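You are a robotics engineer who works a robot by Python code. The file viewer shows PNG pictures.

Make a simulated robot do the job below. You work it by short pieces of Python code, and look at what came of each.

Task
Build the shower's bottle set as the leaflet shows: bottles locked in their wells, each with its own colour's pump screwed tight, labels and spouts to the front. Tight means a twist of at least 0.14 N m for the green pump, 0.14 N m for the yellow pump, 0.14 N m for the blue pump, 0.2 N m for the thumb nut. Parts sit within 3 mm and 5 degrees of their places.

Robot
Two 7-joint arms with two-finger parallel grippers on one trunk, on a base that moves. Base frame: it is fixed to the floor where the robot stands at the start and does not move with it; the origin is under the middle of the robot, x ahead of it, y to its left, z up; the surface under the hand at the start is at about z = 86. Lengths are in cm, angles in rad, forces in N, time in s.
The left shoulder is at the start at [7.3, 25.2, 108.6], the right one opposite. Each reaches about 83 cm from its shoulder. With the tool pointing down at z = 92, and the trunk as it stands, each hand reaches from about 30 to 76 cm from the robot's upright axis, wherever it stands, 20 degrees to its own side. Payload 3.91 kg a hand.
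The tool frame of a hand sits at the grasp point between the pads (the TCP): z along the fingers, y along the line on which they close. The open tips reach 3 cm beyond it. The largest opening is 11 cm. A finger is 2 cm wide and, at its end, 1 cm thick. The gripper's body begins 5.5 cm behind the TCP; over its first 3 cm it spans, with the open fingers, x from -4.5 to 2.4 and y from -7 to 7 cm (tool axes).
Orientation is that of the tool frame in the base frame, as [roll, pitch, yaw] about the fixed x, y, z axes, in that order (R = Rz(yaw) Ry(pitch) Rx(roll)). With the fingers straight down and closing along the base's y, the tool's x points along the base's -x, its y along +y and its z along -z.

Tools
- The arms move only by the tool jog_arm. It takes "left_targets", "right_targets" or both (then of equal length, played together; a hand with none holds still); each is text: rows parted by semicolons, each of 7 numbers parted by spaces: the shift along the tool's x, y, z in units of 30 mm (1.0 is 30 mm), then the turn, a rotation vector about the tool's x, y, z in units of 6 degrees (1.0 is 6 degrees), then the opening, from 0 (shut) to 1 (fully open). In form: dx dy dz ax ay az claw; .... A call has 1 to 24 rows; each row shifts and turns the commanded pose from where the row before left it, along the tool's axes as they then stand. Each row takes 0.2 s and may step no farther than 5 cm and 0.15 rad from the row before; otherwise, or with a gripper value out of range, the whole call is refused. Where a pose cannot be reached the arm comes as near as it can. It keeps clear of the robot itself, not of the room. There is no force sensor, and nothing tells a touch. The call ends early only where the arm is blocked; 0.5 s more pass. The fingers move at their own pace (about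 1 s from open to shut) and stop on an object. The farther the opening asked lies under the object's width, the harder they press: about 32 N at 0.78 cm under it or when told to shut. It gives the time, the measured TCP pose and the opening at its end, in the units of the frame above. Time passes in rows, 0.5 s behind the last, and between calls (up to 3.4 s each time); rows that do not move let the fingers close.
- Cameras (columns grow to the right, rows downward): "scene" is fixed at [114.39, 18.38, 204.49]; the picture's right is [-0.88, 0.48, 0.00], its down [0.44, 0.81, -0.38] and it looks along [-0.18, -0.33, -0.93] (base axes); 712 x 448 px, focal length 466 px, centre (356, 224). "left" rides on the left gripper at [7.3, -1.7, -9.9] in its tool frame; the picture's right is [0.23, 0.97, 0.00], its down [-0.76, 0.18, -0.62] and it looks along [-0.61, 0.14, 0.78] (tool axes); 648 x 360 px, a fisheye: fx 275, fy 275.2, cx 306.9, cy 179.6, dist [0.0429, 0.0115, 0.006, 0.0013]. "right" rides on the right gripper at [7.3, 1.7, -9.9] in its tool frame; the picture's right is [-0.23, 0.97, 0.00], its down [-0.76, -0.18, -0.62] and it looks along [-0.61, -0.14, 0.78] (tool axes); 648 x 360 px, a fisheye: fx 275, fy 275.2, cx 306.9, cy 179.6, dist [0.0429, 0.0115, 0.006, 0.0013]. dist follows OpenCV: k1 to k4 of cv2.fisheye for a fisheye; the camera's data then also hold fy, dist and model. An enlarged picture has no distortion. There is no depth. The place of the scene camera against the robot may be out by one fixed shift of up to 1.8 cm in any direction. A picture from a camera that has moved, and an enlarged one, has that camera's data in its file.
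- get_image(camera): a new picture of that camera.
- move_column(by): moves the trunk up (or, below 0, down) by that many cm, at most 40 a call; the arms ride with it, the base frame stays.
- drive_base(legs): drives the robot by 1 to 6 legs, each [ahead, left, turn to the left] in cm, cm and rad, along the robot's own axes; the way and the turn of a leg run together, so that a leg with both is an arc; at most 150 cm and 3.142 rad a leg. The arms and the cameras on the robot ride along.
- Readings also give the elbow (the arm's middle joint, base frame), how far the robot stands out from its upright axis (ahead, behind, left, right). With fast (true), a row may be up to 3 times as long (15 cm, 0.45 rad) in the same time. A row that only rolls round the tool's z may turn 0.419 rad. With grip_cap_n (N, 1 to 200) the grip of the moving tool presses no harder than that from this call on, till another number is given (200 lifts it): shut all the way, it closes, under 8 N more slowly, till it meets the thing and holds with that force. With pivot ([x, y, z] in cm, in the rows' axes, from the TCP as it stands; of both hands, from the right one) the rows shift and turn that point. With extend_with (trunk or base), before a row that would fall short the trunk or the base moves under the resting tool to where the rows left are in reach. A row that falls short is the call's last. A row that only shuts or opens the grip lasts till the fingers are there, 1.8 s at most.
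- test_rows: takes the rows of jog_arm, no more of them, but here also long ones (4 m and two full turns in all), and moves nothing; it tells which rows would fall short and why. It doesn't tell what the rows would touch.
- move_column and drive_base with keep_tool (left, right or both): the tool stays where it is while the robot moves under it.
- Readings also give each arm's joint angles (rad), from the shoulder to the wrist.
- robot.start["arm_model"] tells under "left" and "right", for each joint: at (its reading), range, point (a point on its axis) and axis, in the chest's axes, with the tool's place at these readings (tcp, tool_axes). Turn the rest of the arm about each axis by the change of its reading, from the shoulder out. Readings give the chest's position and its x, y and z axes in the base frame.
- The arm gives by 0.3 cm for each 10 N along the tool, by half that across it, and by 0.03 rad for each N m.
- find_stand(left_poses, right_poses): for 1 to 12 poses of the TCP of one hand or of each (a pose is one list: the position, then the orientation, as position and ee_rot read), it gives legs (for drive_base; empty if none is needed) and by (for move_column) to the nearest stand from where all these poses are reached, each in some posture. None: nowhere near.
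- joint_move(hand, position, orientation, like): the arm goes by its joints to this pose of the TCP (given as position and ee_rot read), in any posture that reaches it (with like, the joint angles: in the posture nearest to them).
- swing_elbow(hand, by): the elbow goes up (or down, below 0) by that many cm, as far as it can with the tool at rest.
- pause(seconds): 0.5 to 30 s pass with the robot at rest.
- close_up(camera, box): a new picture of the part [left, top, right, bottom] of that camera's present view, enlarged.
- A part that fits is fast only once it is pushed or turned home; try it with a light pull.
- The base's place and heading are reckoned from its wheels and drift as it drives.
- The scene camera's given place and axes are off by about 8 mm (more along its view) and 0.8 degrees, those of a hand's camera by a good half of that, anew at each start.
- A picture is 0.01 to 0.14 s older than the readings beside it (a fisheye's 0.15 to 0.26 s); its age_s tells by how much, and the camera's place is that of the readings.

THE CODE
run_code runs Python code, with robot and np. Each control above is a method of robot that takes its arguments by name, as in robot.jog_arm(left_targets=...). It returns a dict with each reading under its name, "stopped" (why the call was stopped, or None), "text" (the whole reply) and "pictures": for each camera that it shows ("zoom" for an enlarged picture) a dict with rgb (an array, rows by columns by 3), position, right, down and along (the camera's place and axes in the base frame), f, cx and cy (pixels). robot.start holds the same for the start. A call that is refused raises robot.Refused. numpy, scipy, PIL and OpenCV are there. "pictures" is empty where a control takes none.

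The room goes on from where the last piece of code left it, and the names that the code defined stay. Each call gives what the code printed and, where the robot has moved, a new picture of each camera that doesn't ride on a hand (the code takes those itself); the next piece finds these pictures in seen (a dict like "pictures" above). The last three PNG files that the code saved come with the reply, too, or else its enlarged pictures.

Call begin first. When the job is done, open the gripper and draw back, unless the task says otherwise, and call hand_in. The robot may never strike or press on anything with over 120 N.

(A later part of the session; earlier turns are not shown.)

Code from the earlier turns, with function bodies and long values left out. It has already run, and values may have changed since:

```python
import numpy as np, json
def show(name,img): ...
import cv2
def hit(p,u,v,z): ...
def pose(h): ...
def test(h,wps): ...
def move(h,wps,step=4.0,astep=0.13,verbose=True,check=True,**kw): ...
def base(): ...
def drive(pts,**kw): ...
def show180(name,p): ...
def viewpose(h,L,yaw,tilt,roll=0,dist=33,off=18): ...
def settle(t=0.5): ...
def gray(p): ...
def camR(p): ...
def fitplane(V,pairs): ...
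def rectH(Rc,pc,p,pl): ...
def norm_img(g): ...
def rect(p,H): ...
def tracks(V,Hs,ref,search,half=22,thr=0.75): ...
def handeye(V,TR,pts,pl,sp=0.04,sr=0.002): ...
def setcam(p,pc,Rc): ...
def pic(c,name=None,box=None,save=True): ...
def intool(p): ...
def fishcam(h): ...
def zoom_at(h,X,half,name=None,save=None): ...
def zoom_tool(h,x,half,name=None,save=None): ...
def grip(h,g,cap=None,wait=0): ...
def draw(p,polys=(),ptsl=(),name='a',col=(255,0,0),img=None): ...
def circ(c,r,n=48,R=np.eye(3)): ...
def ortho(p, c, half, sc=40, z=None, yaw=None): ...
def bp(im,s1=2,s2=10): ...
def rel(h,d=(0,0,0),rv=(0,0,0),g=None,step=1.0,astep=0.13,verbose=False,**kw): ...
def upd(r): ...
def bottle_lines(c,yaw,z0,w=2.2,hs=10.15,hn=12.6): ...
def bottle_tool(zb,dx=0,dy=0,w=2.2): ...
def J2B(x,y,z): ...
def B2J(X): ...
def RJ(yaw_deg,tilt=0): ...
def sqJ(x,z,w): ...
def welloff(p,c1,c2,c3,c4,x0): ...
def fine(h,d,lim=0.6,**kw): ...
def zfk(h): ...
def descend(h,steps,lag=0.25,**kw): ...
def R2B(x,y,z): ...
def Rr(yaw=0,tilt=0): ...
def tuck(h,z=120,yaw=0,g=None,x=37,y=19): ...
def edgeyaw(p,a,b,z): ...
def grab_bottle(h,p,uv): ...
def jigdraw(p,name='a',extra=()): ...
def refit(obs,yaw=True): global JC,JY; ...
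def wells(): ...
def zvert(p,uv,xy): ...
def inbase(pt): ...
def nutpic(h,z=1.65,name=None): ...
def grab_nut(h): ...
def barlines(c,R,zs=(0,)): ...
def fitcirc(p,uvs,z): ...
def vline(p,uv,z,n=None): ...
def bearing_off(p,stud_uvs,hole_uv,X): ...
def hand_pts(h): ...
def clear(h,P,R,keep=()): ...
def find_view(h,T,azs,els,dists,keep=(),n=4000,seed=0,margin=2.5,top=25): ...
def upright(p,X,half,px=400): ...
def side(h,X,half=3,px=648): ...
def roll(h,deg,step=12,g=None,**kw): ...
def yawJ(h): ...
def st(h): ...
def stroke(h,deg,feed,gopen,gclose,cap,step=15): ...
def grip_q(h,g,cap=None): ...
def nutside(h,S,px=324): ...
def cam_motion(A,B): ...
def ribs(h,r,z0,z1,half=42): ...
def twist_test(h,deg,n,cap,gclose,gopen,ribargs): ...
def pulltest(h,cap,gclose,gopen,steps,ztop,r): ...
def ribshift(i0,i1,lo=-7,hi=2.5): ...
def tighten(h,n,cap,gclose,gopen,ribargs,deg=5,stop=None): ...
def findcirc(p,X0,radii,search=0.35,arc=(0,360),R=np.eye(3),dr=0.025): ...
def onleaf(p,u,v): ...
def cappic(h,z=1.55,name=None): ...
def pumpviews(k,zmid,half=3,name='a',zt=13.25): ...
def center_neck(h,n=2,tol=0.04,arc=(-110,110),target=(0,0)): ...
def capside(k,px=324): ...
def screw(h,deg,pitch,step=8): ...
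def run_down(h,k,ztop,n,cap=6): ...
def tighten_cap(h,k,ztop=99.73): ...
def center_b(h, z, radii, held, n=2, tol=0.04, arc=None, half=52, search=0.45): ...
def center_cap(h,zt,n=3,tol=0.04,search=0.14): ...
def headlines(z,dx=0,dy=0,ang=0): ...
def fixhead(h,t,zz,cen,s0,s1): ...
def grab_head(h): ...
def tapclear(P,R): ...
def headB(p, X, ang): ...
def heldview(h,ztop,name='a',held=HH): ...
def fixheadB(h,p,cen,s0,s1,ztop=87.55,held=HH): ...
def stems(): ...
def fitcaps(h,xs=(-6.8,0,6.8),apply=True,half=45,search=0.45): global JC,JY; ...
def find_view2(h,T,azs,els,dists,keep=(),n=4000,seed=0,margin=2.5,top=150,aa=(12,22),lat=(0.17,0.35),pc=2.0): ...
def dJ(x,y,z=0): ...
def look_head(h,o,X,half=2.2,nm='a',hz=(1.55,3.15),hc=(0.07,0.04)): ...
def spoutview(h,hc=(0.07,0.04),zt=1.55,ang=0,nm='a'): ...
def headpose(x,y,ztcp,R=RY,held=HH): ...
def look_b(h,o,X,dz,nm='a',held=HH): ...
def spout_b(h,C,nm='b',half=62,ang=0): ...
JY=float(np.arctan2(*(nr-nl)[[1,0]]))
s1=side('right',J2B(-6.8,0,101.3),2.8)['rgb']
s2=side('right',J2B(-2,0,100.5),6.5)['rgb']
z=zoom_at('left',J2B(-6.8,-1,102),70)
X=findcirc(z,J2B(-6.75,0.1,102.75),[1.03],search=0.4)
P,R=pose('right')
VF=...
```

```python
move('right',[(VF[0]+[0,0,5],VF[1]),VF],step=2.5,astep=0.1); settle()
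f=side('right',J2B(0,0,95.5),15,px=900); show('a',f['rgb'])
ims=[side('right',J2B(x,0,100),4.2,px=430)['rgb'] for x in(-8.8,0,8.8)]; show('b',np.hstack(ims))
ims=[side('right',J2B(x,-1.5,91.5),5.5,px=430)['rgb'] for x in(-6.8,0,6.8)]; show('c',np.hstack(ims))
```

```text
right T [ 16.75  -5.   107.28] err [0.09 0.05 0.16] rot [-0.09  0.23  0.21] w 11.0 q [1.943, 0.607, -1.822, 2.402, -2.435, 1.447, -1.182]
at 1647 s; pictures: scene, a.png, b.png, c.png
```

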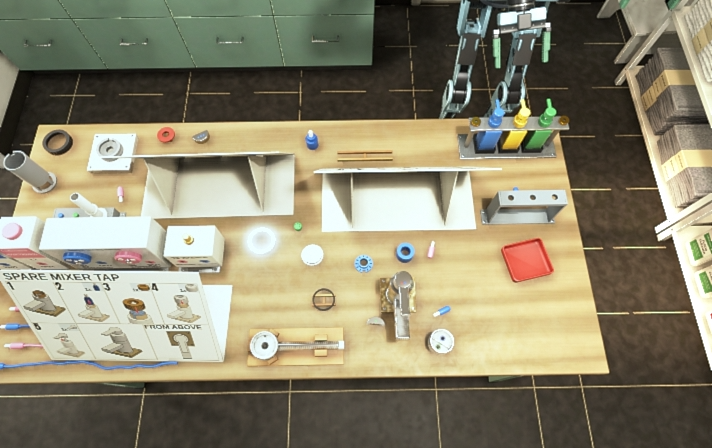

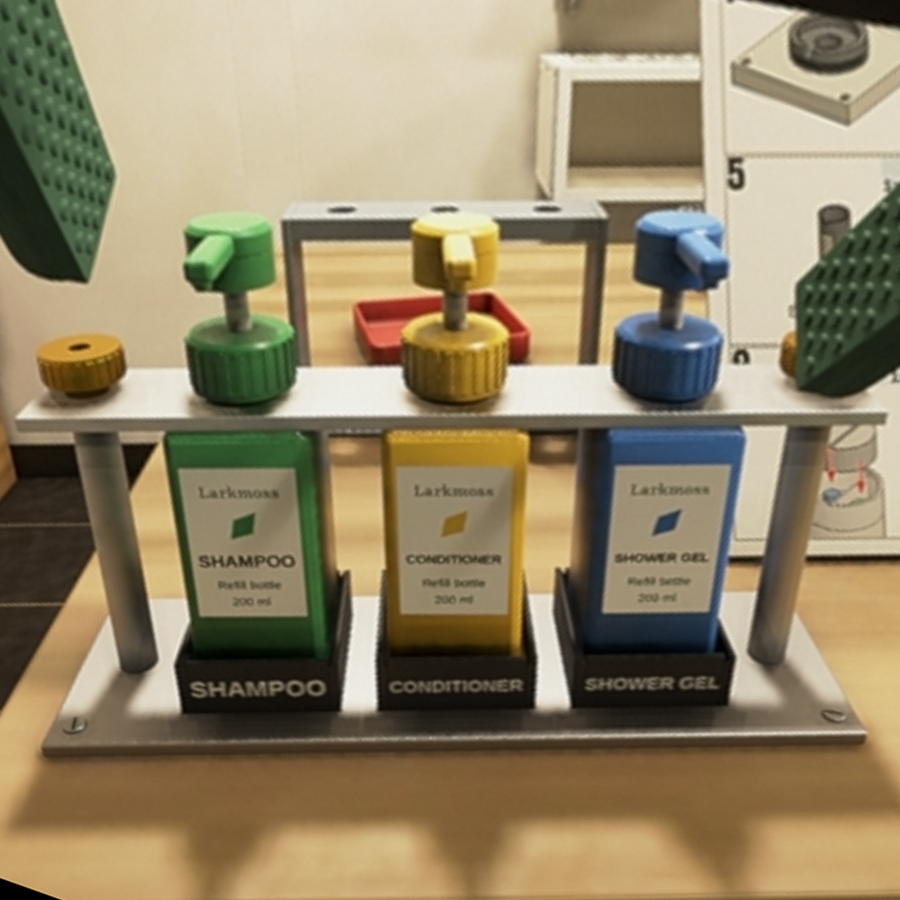

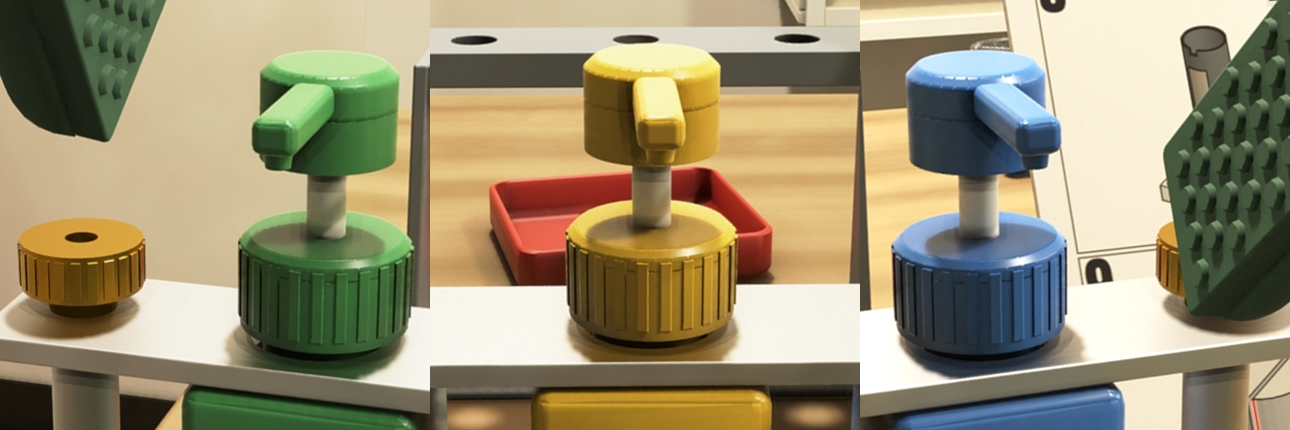

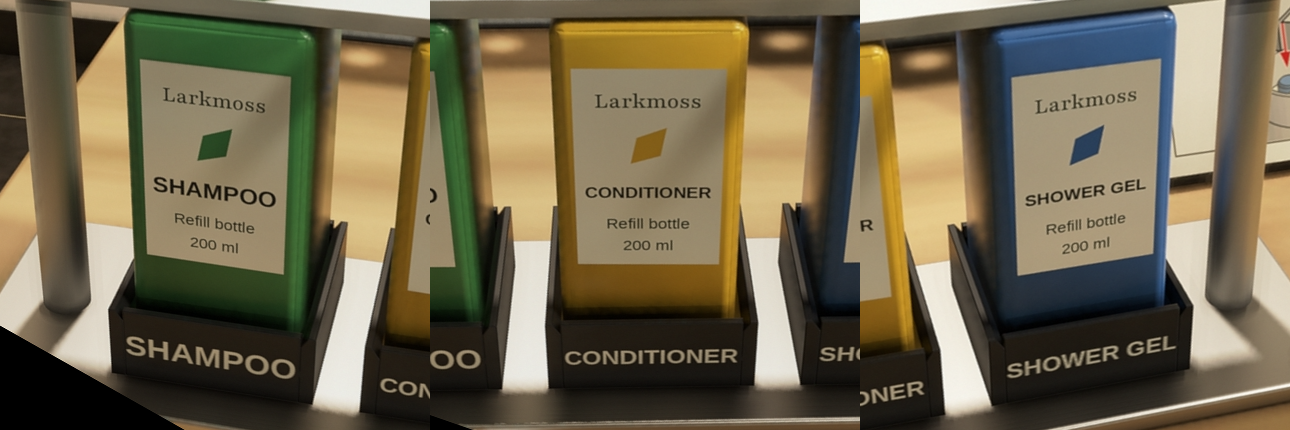

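```python
LB=[side('right',J2B(x,-2.2,91.3),3.9,px=648) for x in(-6.8,0,6.8)]
for n,p in zip('abc',LB): show(n,p['rgb'])
```

```text
at 1647 s; pictures: a.png, b.png, c.png
```

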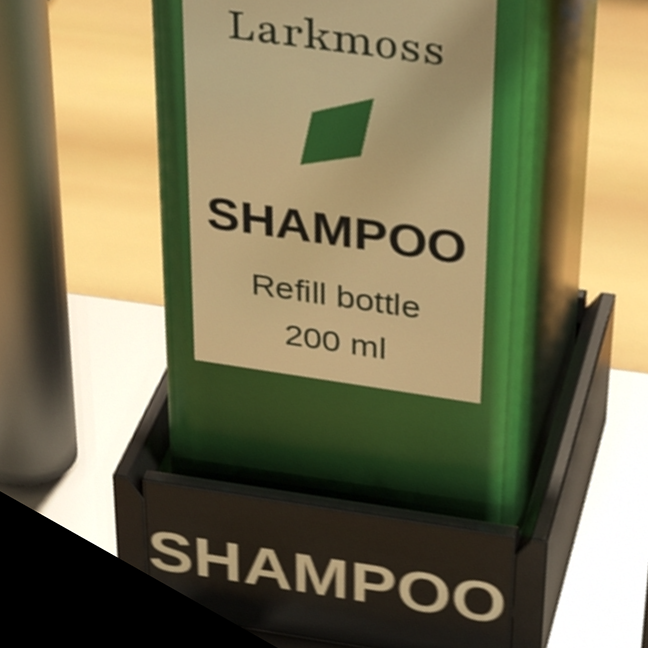

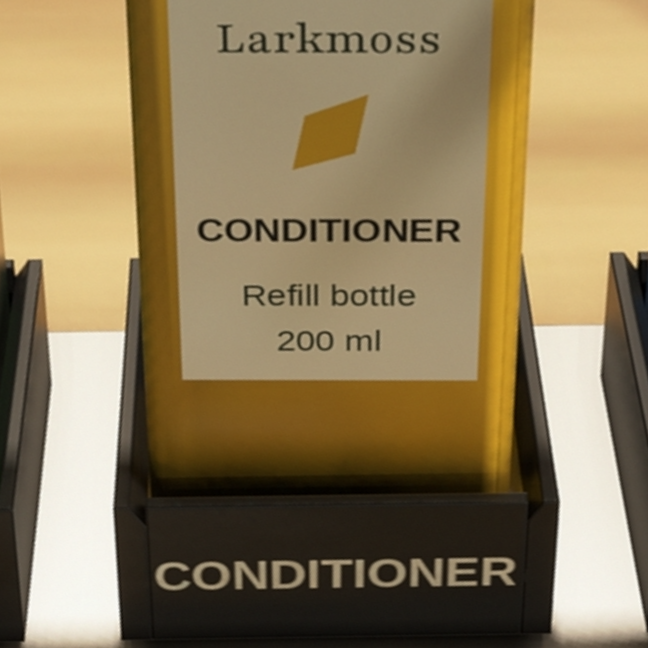

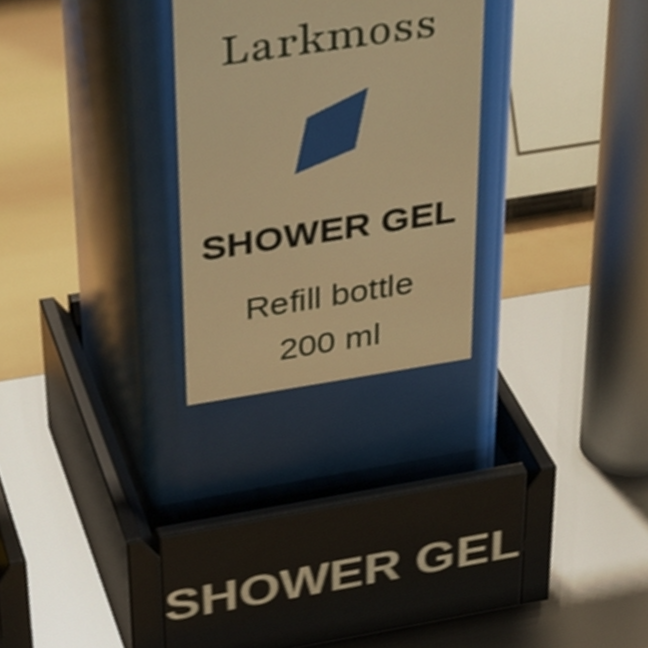

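```python
def dirn(p,a,b,z):
    A,B=hit(p,*a,z),hit(p,*b,z); return np.degrees(np.arctan2(*(B-A)[[1,0]])-JY)
for n,p,l,w in zip(('green','yellow','blue'),LB,[((194,359.5),(481,403)),((182,379.5),(477,380)),((187,405.5),(471,358.5))],[((146,471),(518,526)),((148,497),(526,492)),((160,527),(522,463))]):
    a,b=dirn(p,*l,90.3),dirn(p,*w,89); print(n,round(a,1),round(b,1),'turn',round(a-b,1))
```

```text
green -0.8 0.3 turn -1.1
yellow -1.5 -0.1 turn -1.4
blue -0.3 -0.2 turn -0.1
at 1647 s; pictures: none, as the robot has not moved
```

```python
move('right',[(VF[0]+[0,0,6],VF[1]),(R2B(35,-20,120),Rr(0),1.0)],step=2.5,astep=0.1); settle()
now=robot.get_image(camera='scene')['pictures']['scene']['rgb']; s0=robot.start['pictures']['scene']['rgb']
show('a',cv2.resize(np.vstack([s0[90:400],now[90:400]]),None,fx=1.6,fy=1.6,interpolation=cv2.INTER_CUBIC))
st('left'); st('right')
```

```text
right T [ 27.3  -10.9  119.91] err [-0.1   0.02 -0.09] rot [ 0.21 -0.11 -0.42] w 11.0 q [2.218, 0.85, -1.545, 2.119, -1.161, 1.709, -1.836]
left J [-28.56 -21.22 119.89] z 119.91 yaw 88.10 q7 1.304 w 10.98
right J [ 10.67 -21.85 119.93] z 119.93 yaw 88.10 q7 -1.834 w 11.00
at 1650 s; pictures: scene, a.png
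```

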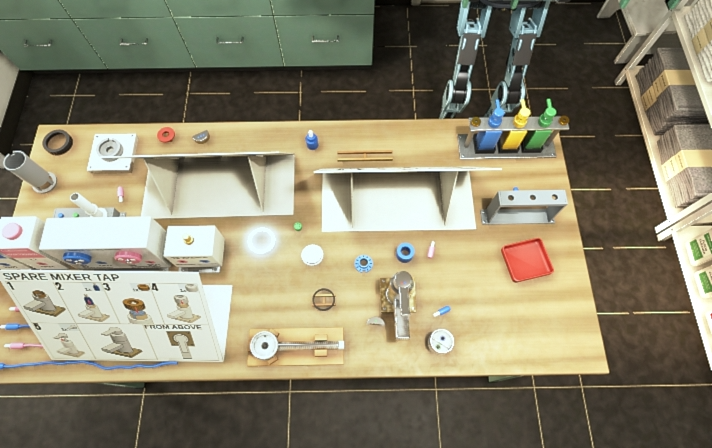

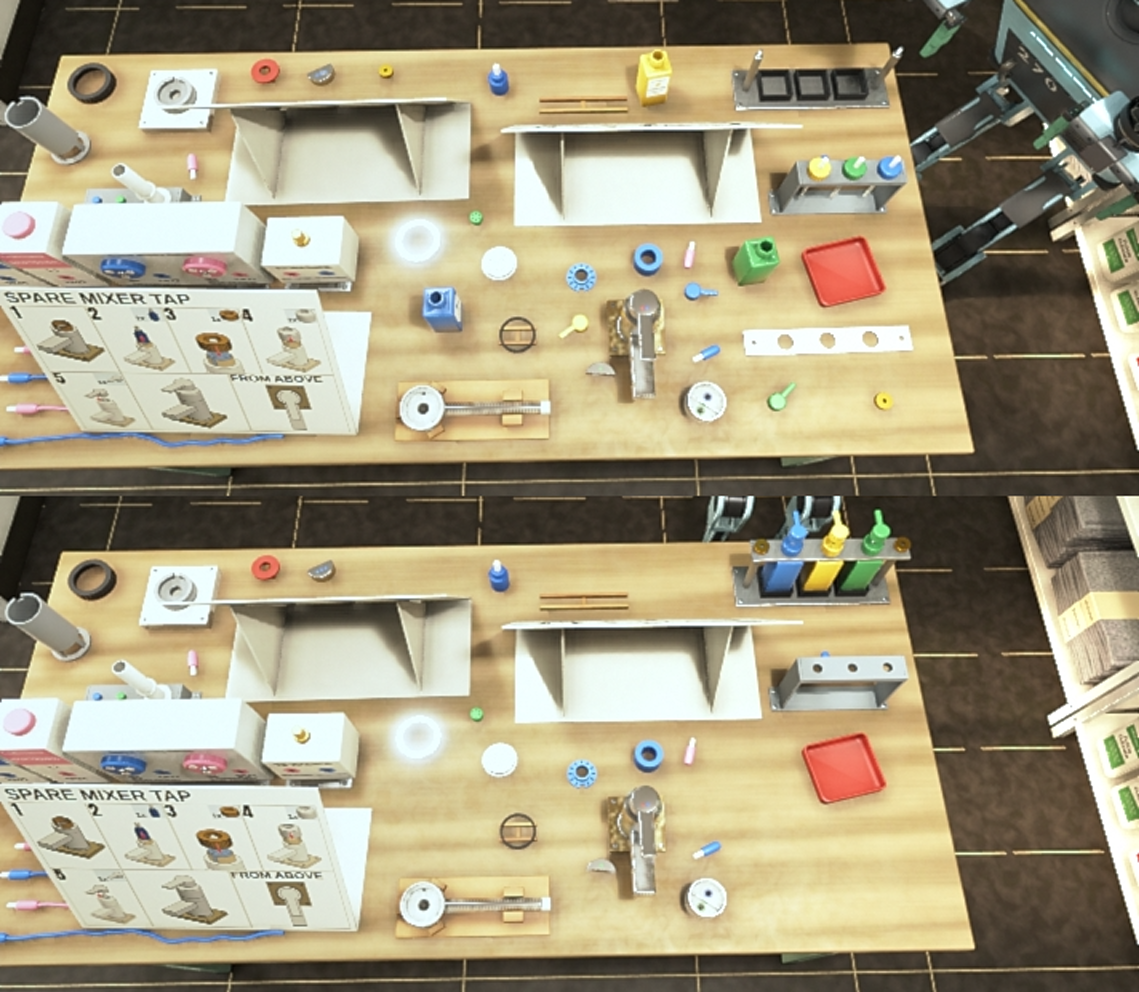

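Request:
hand_in()

```text
Handed in.
```

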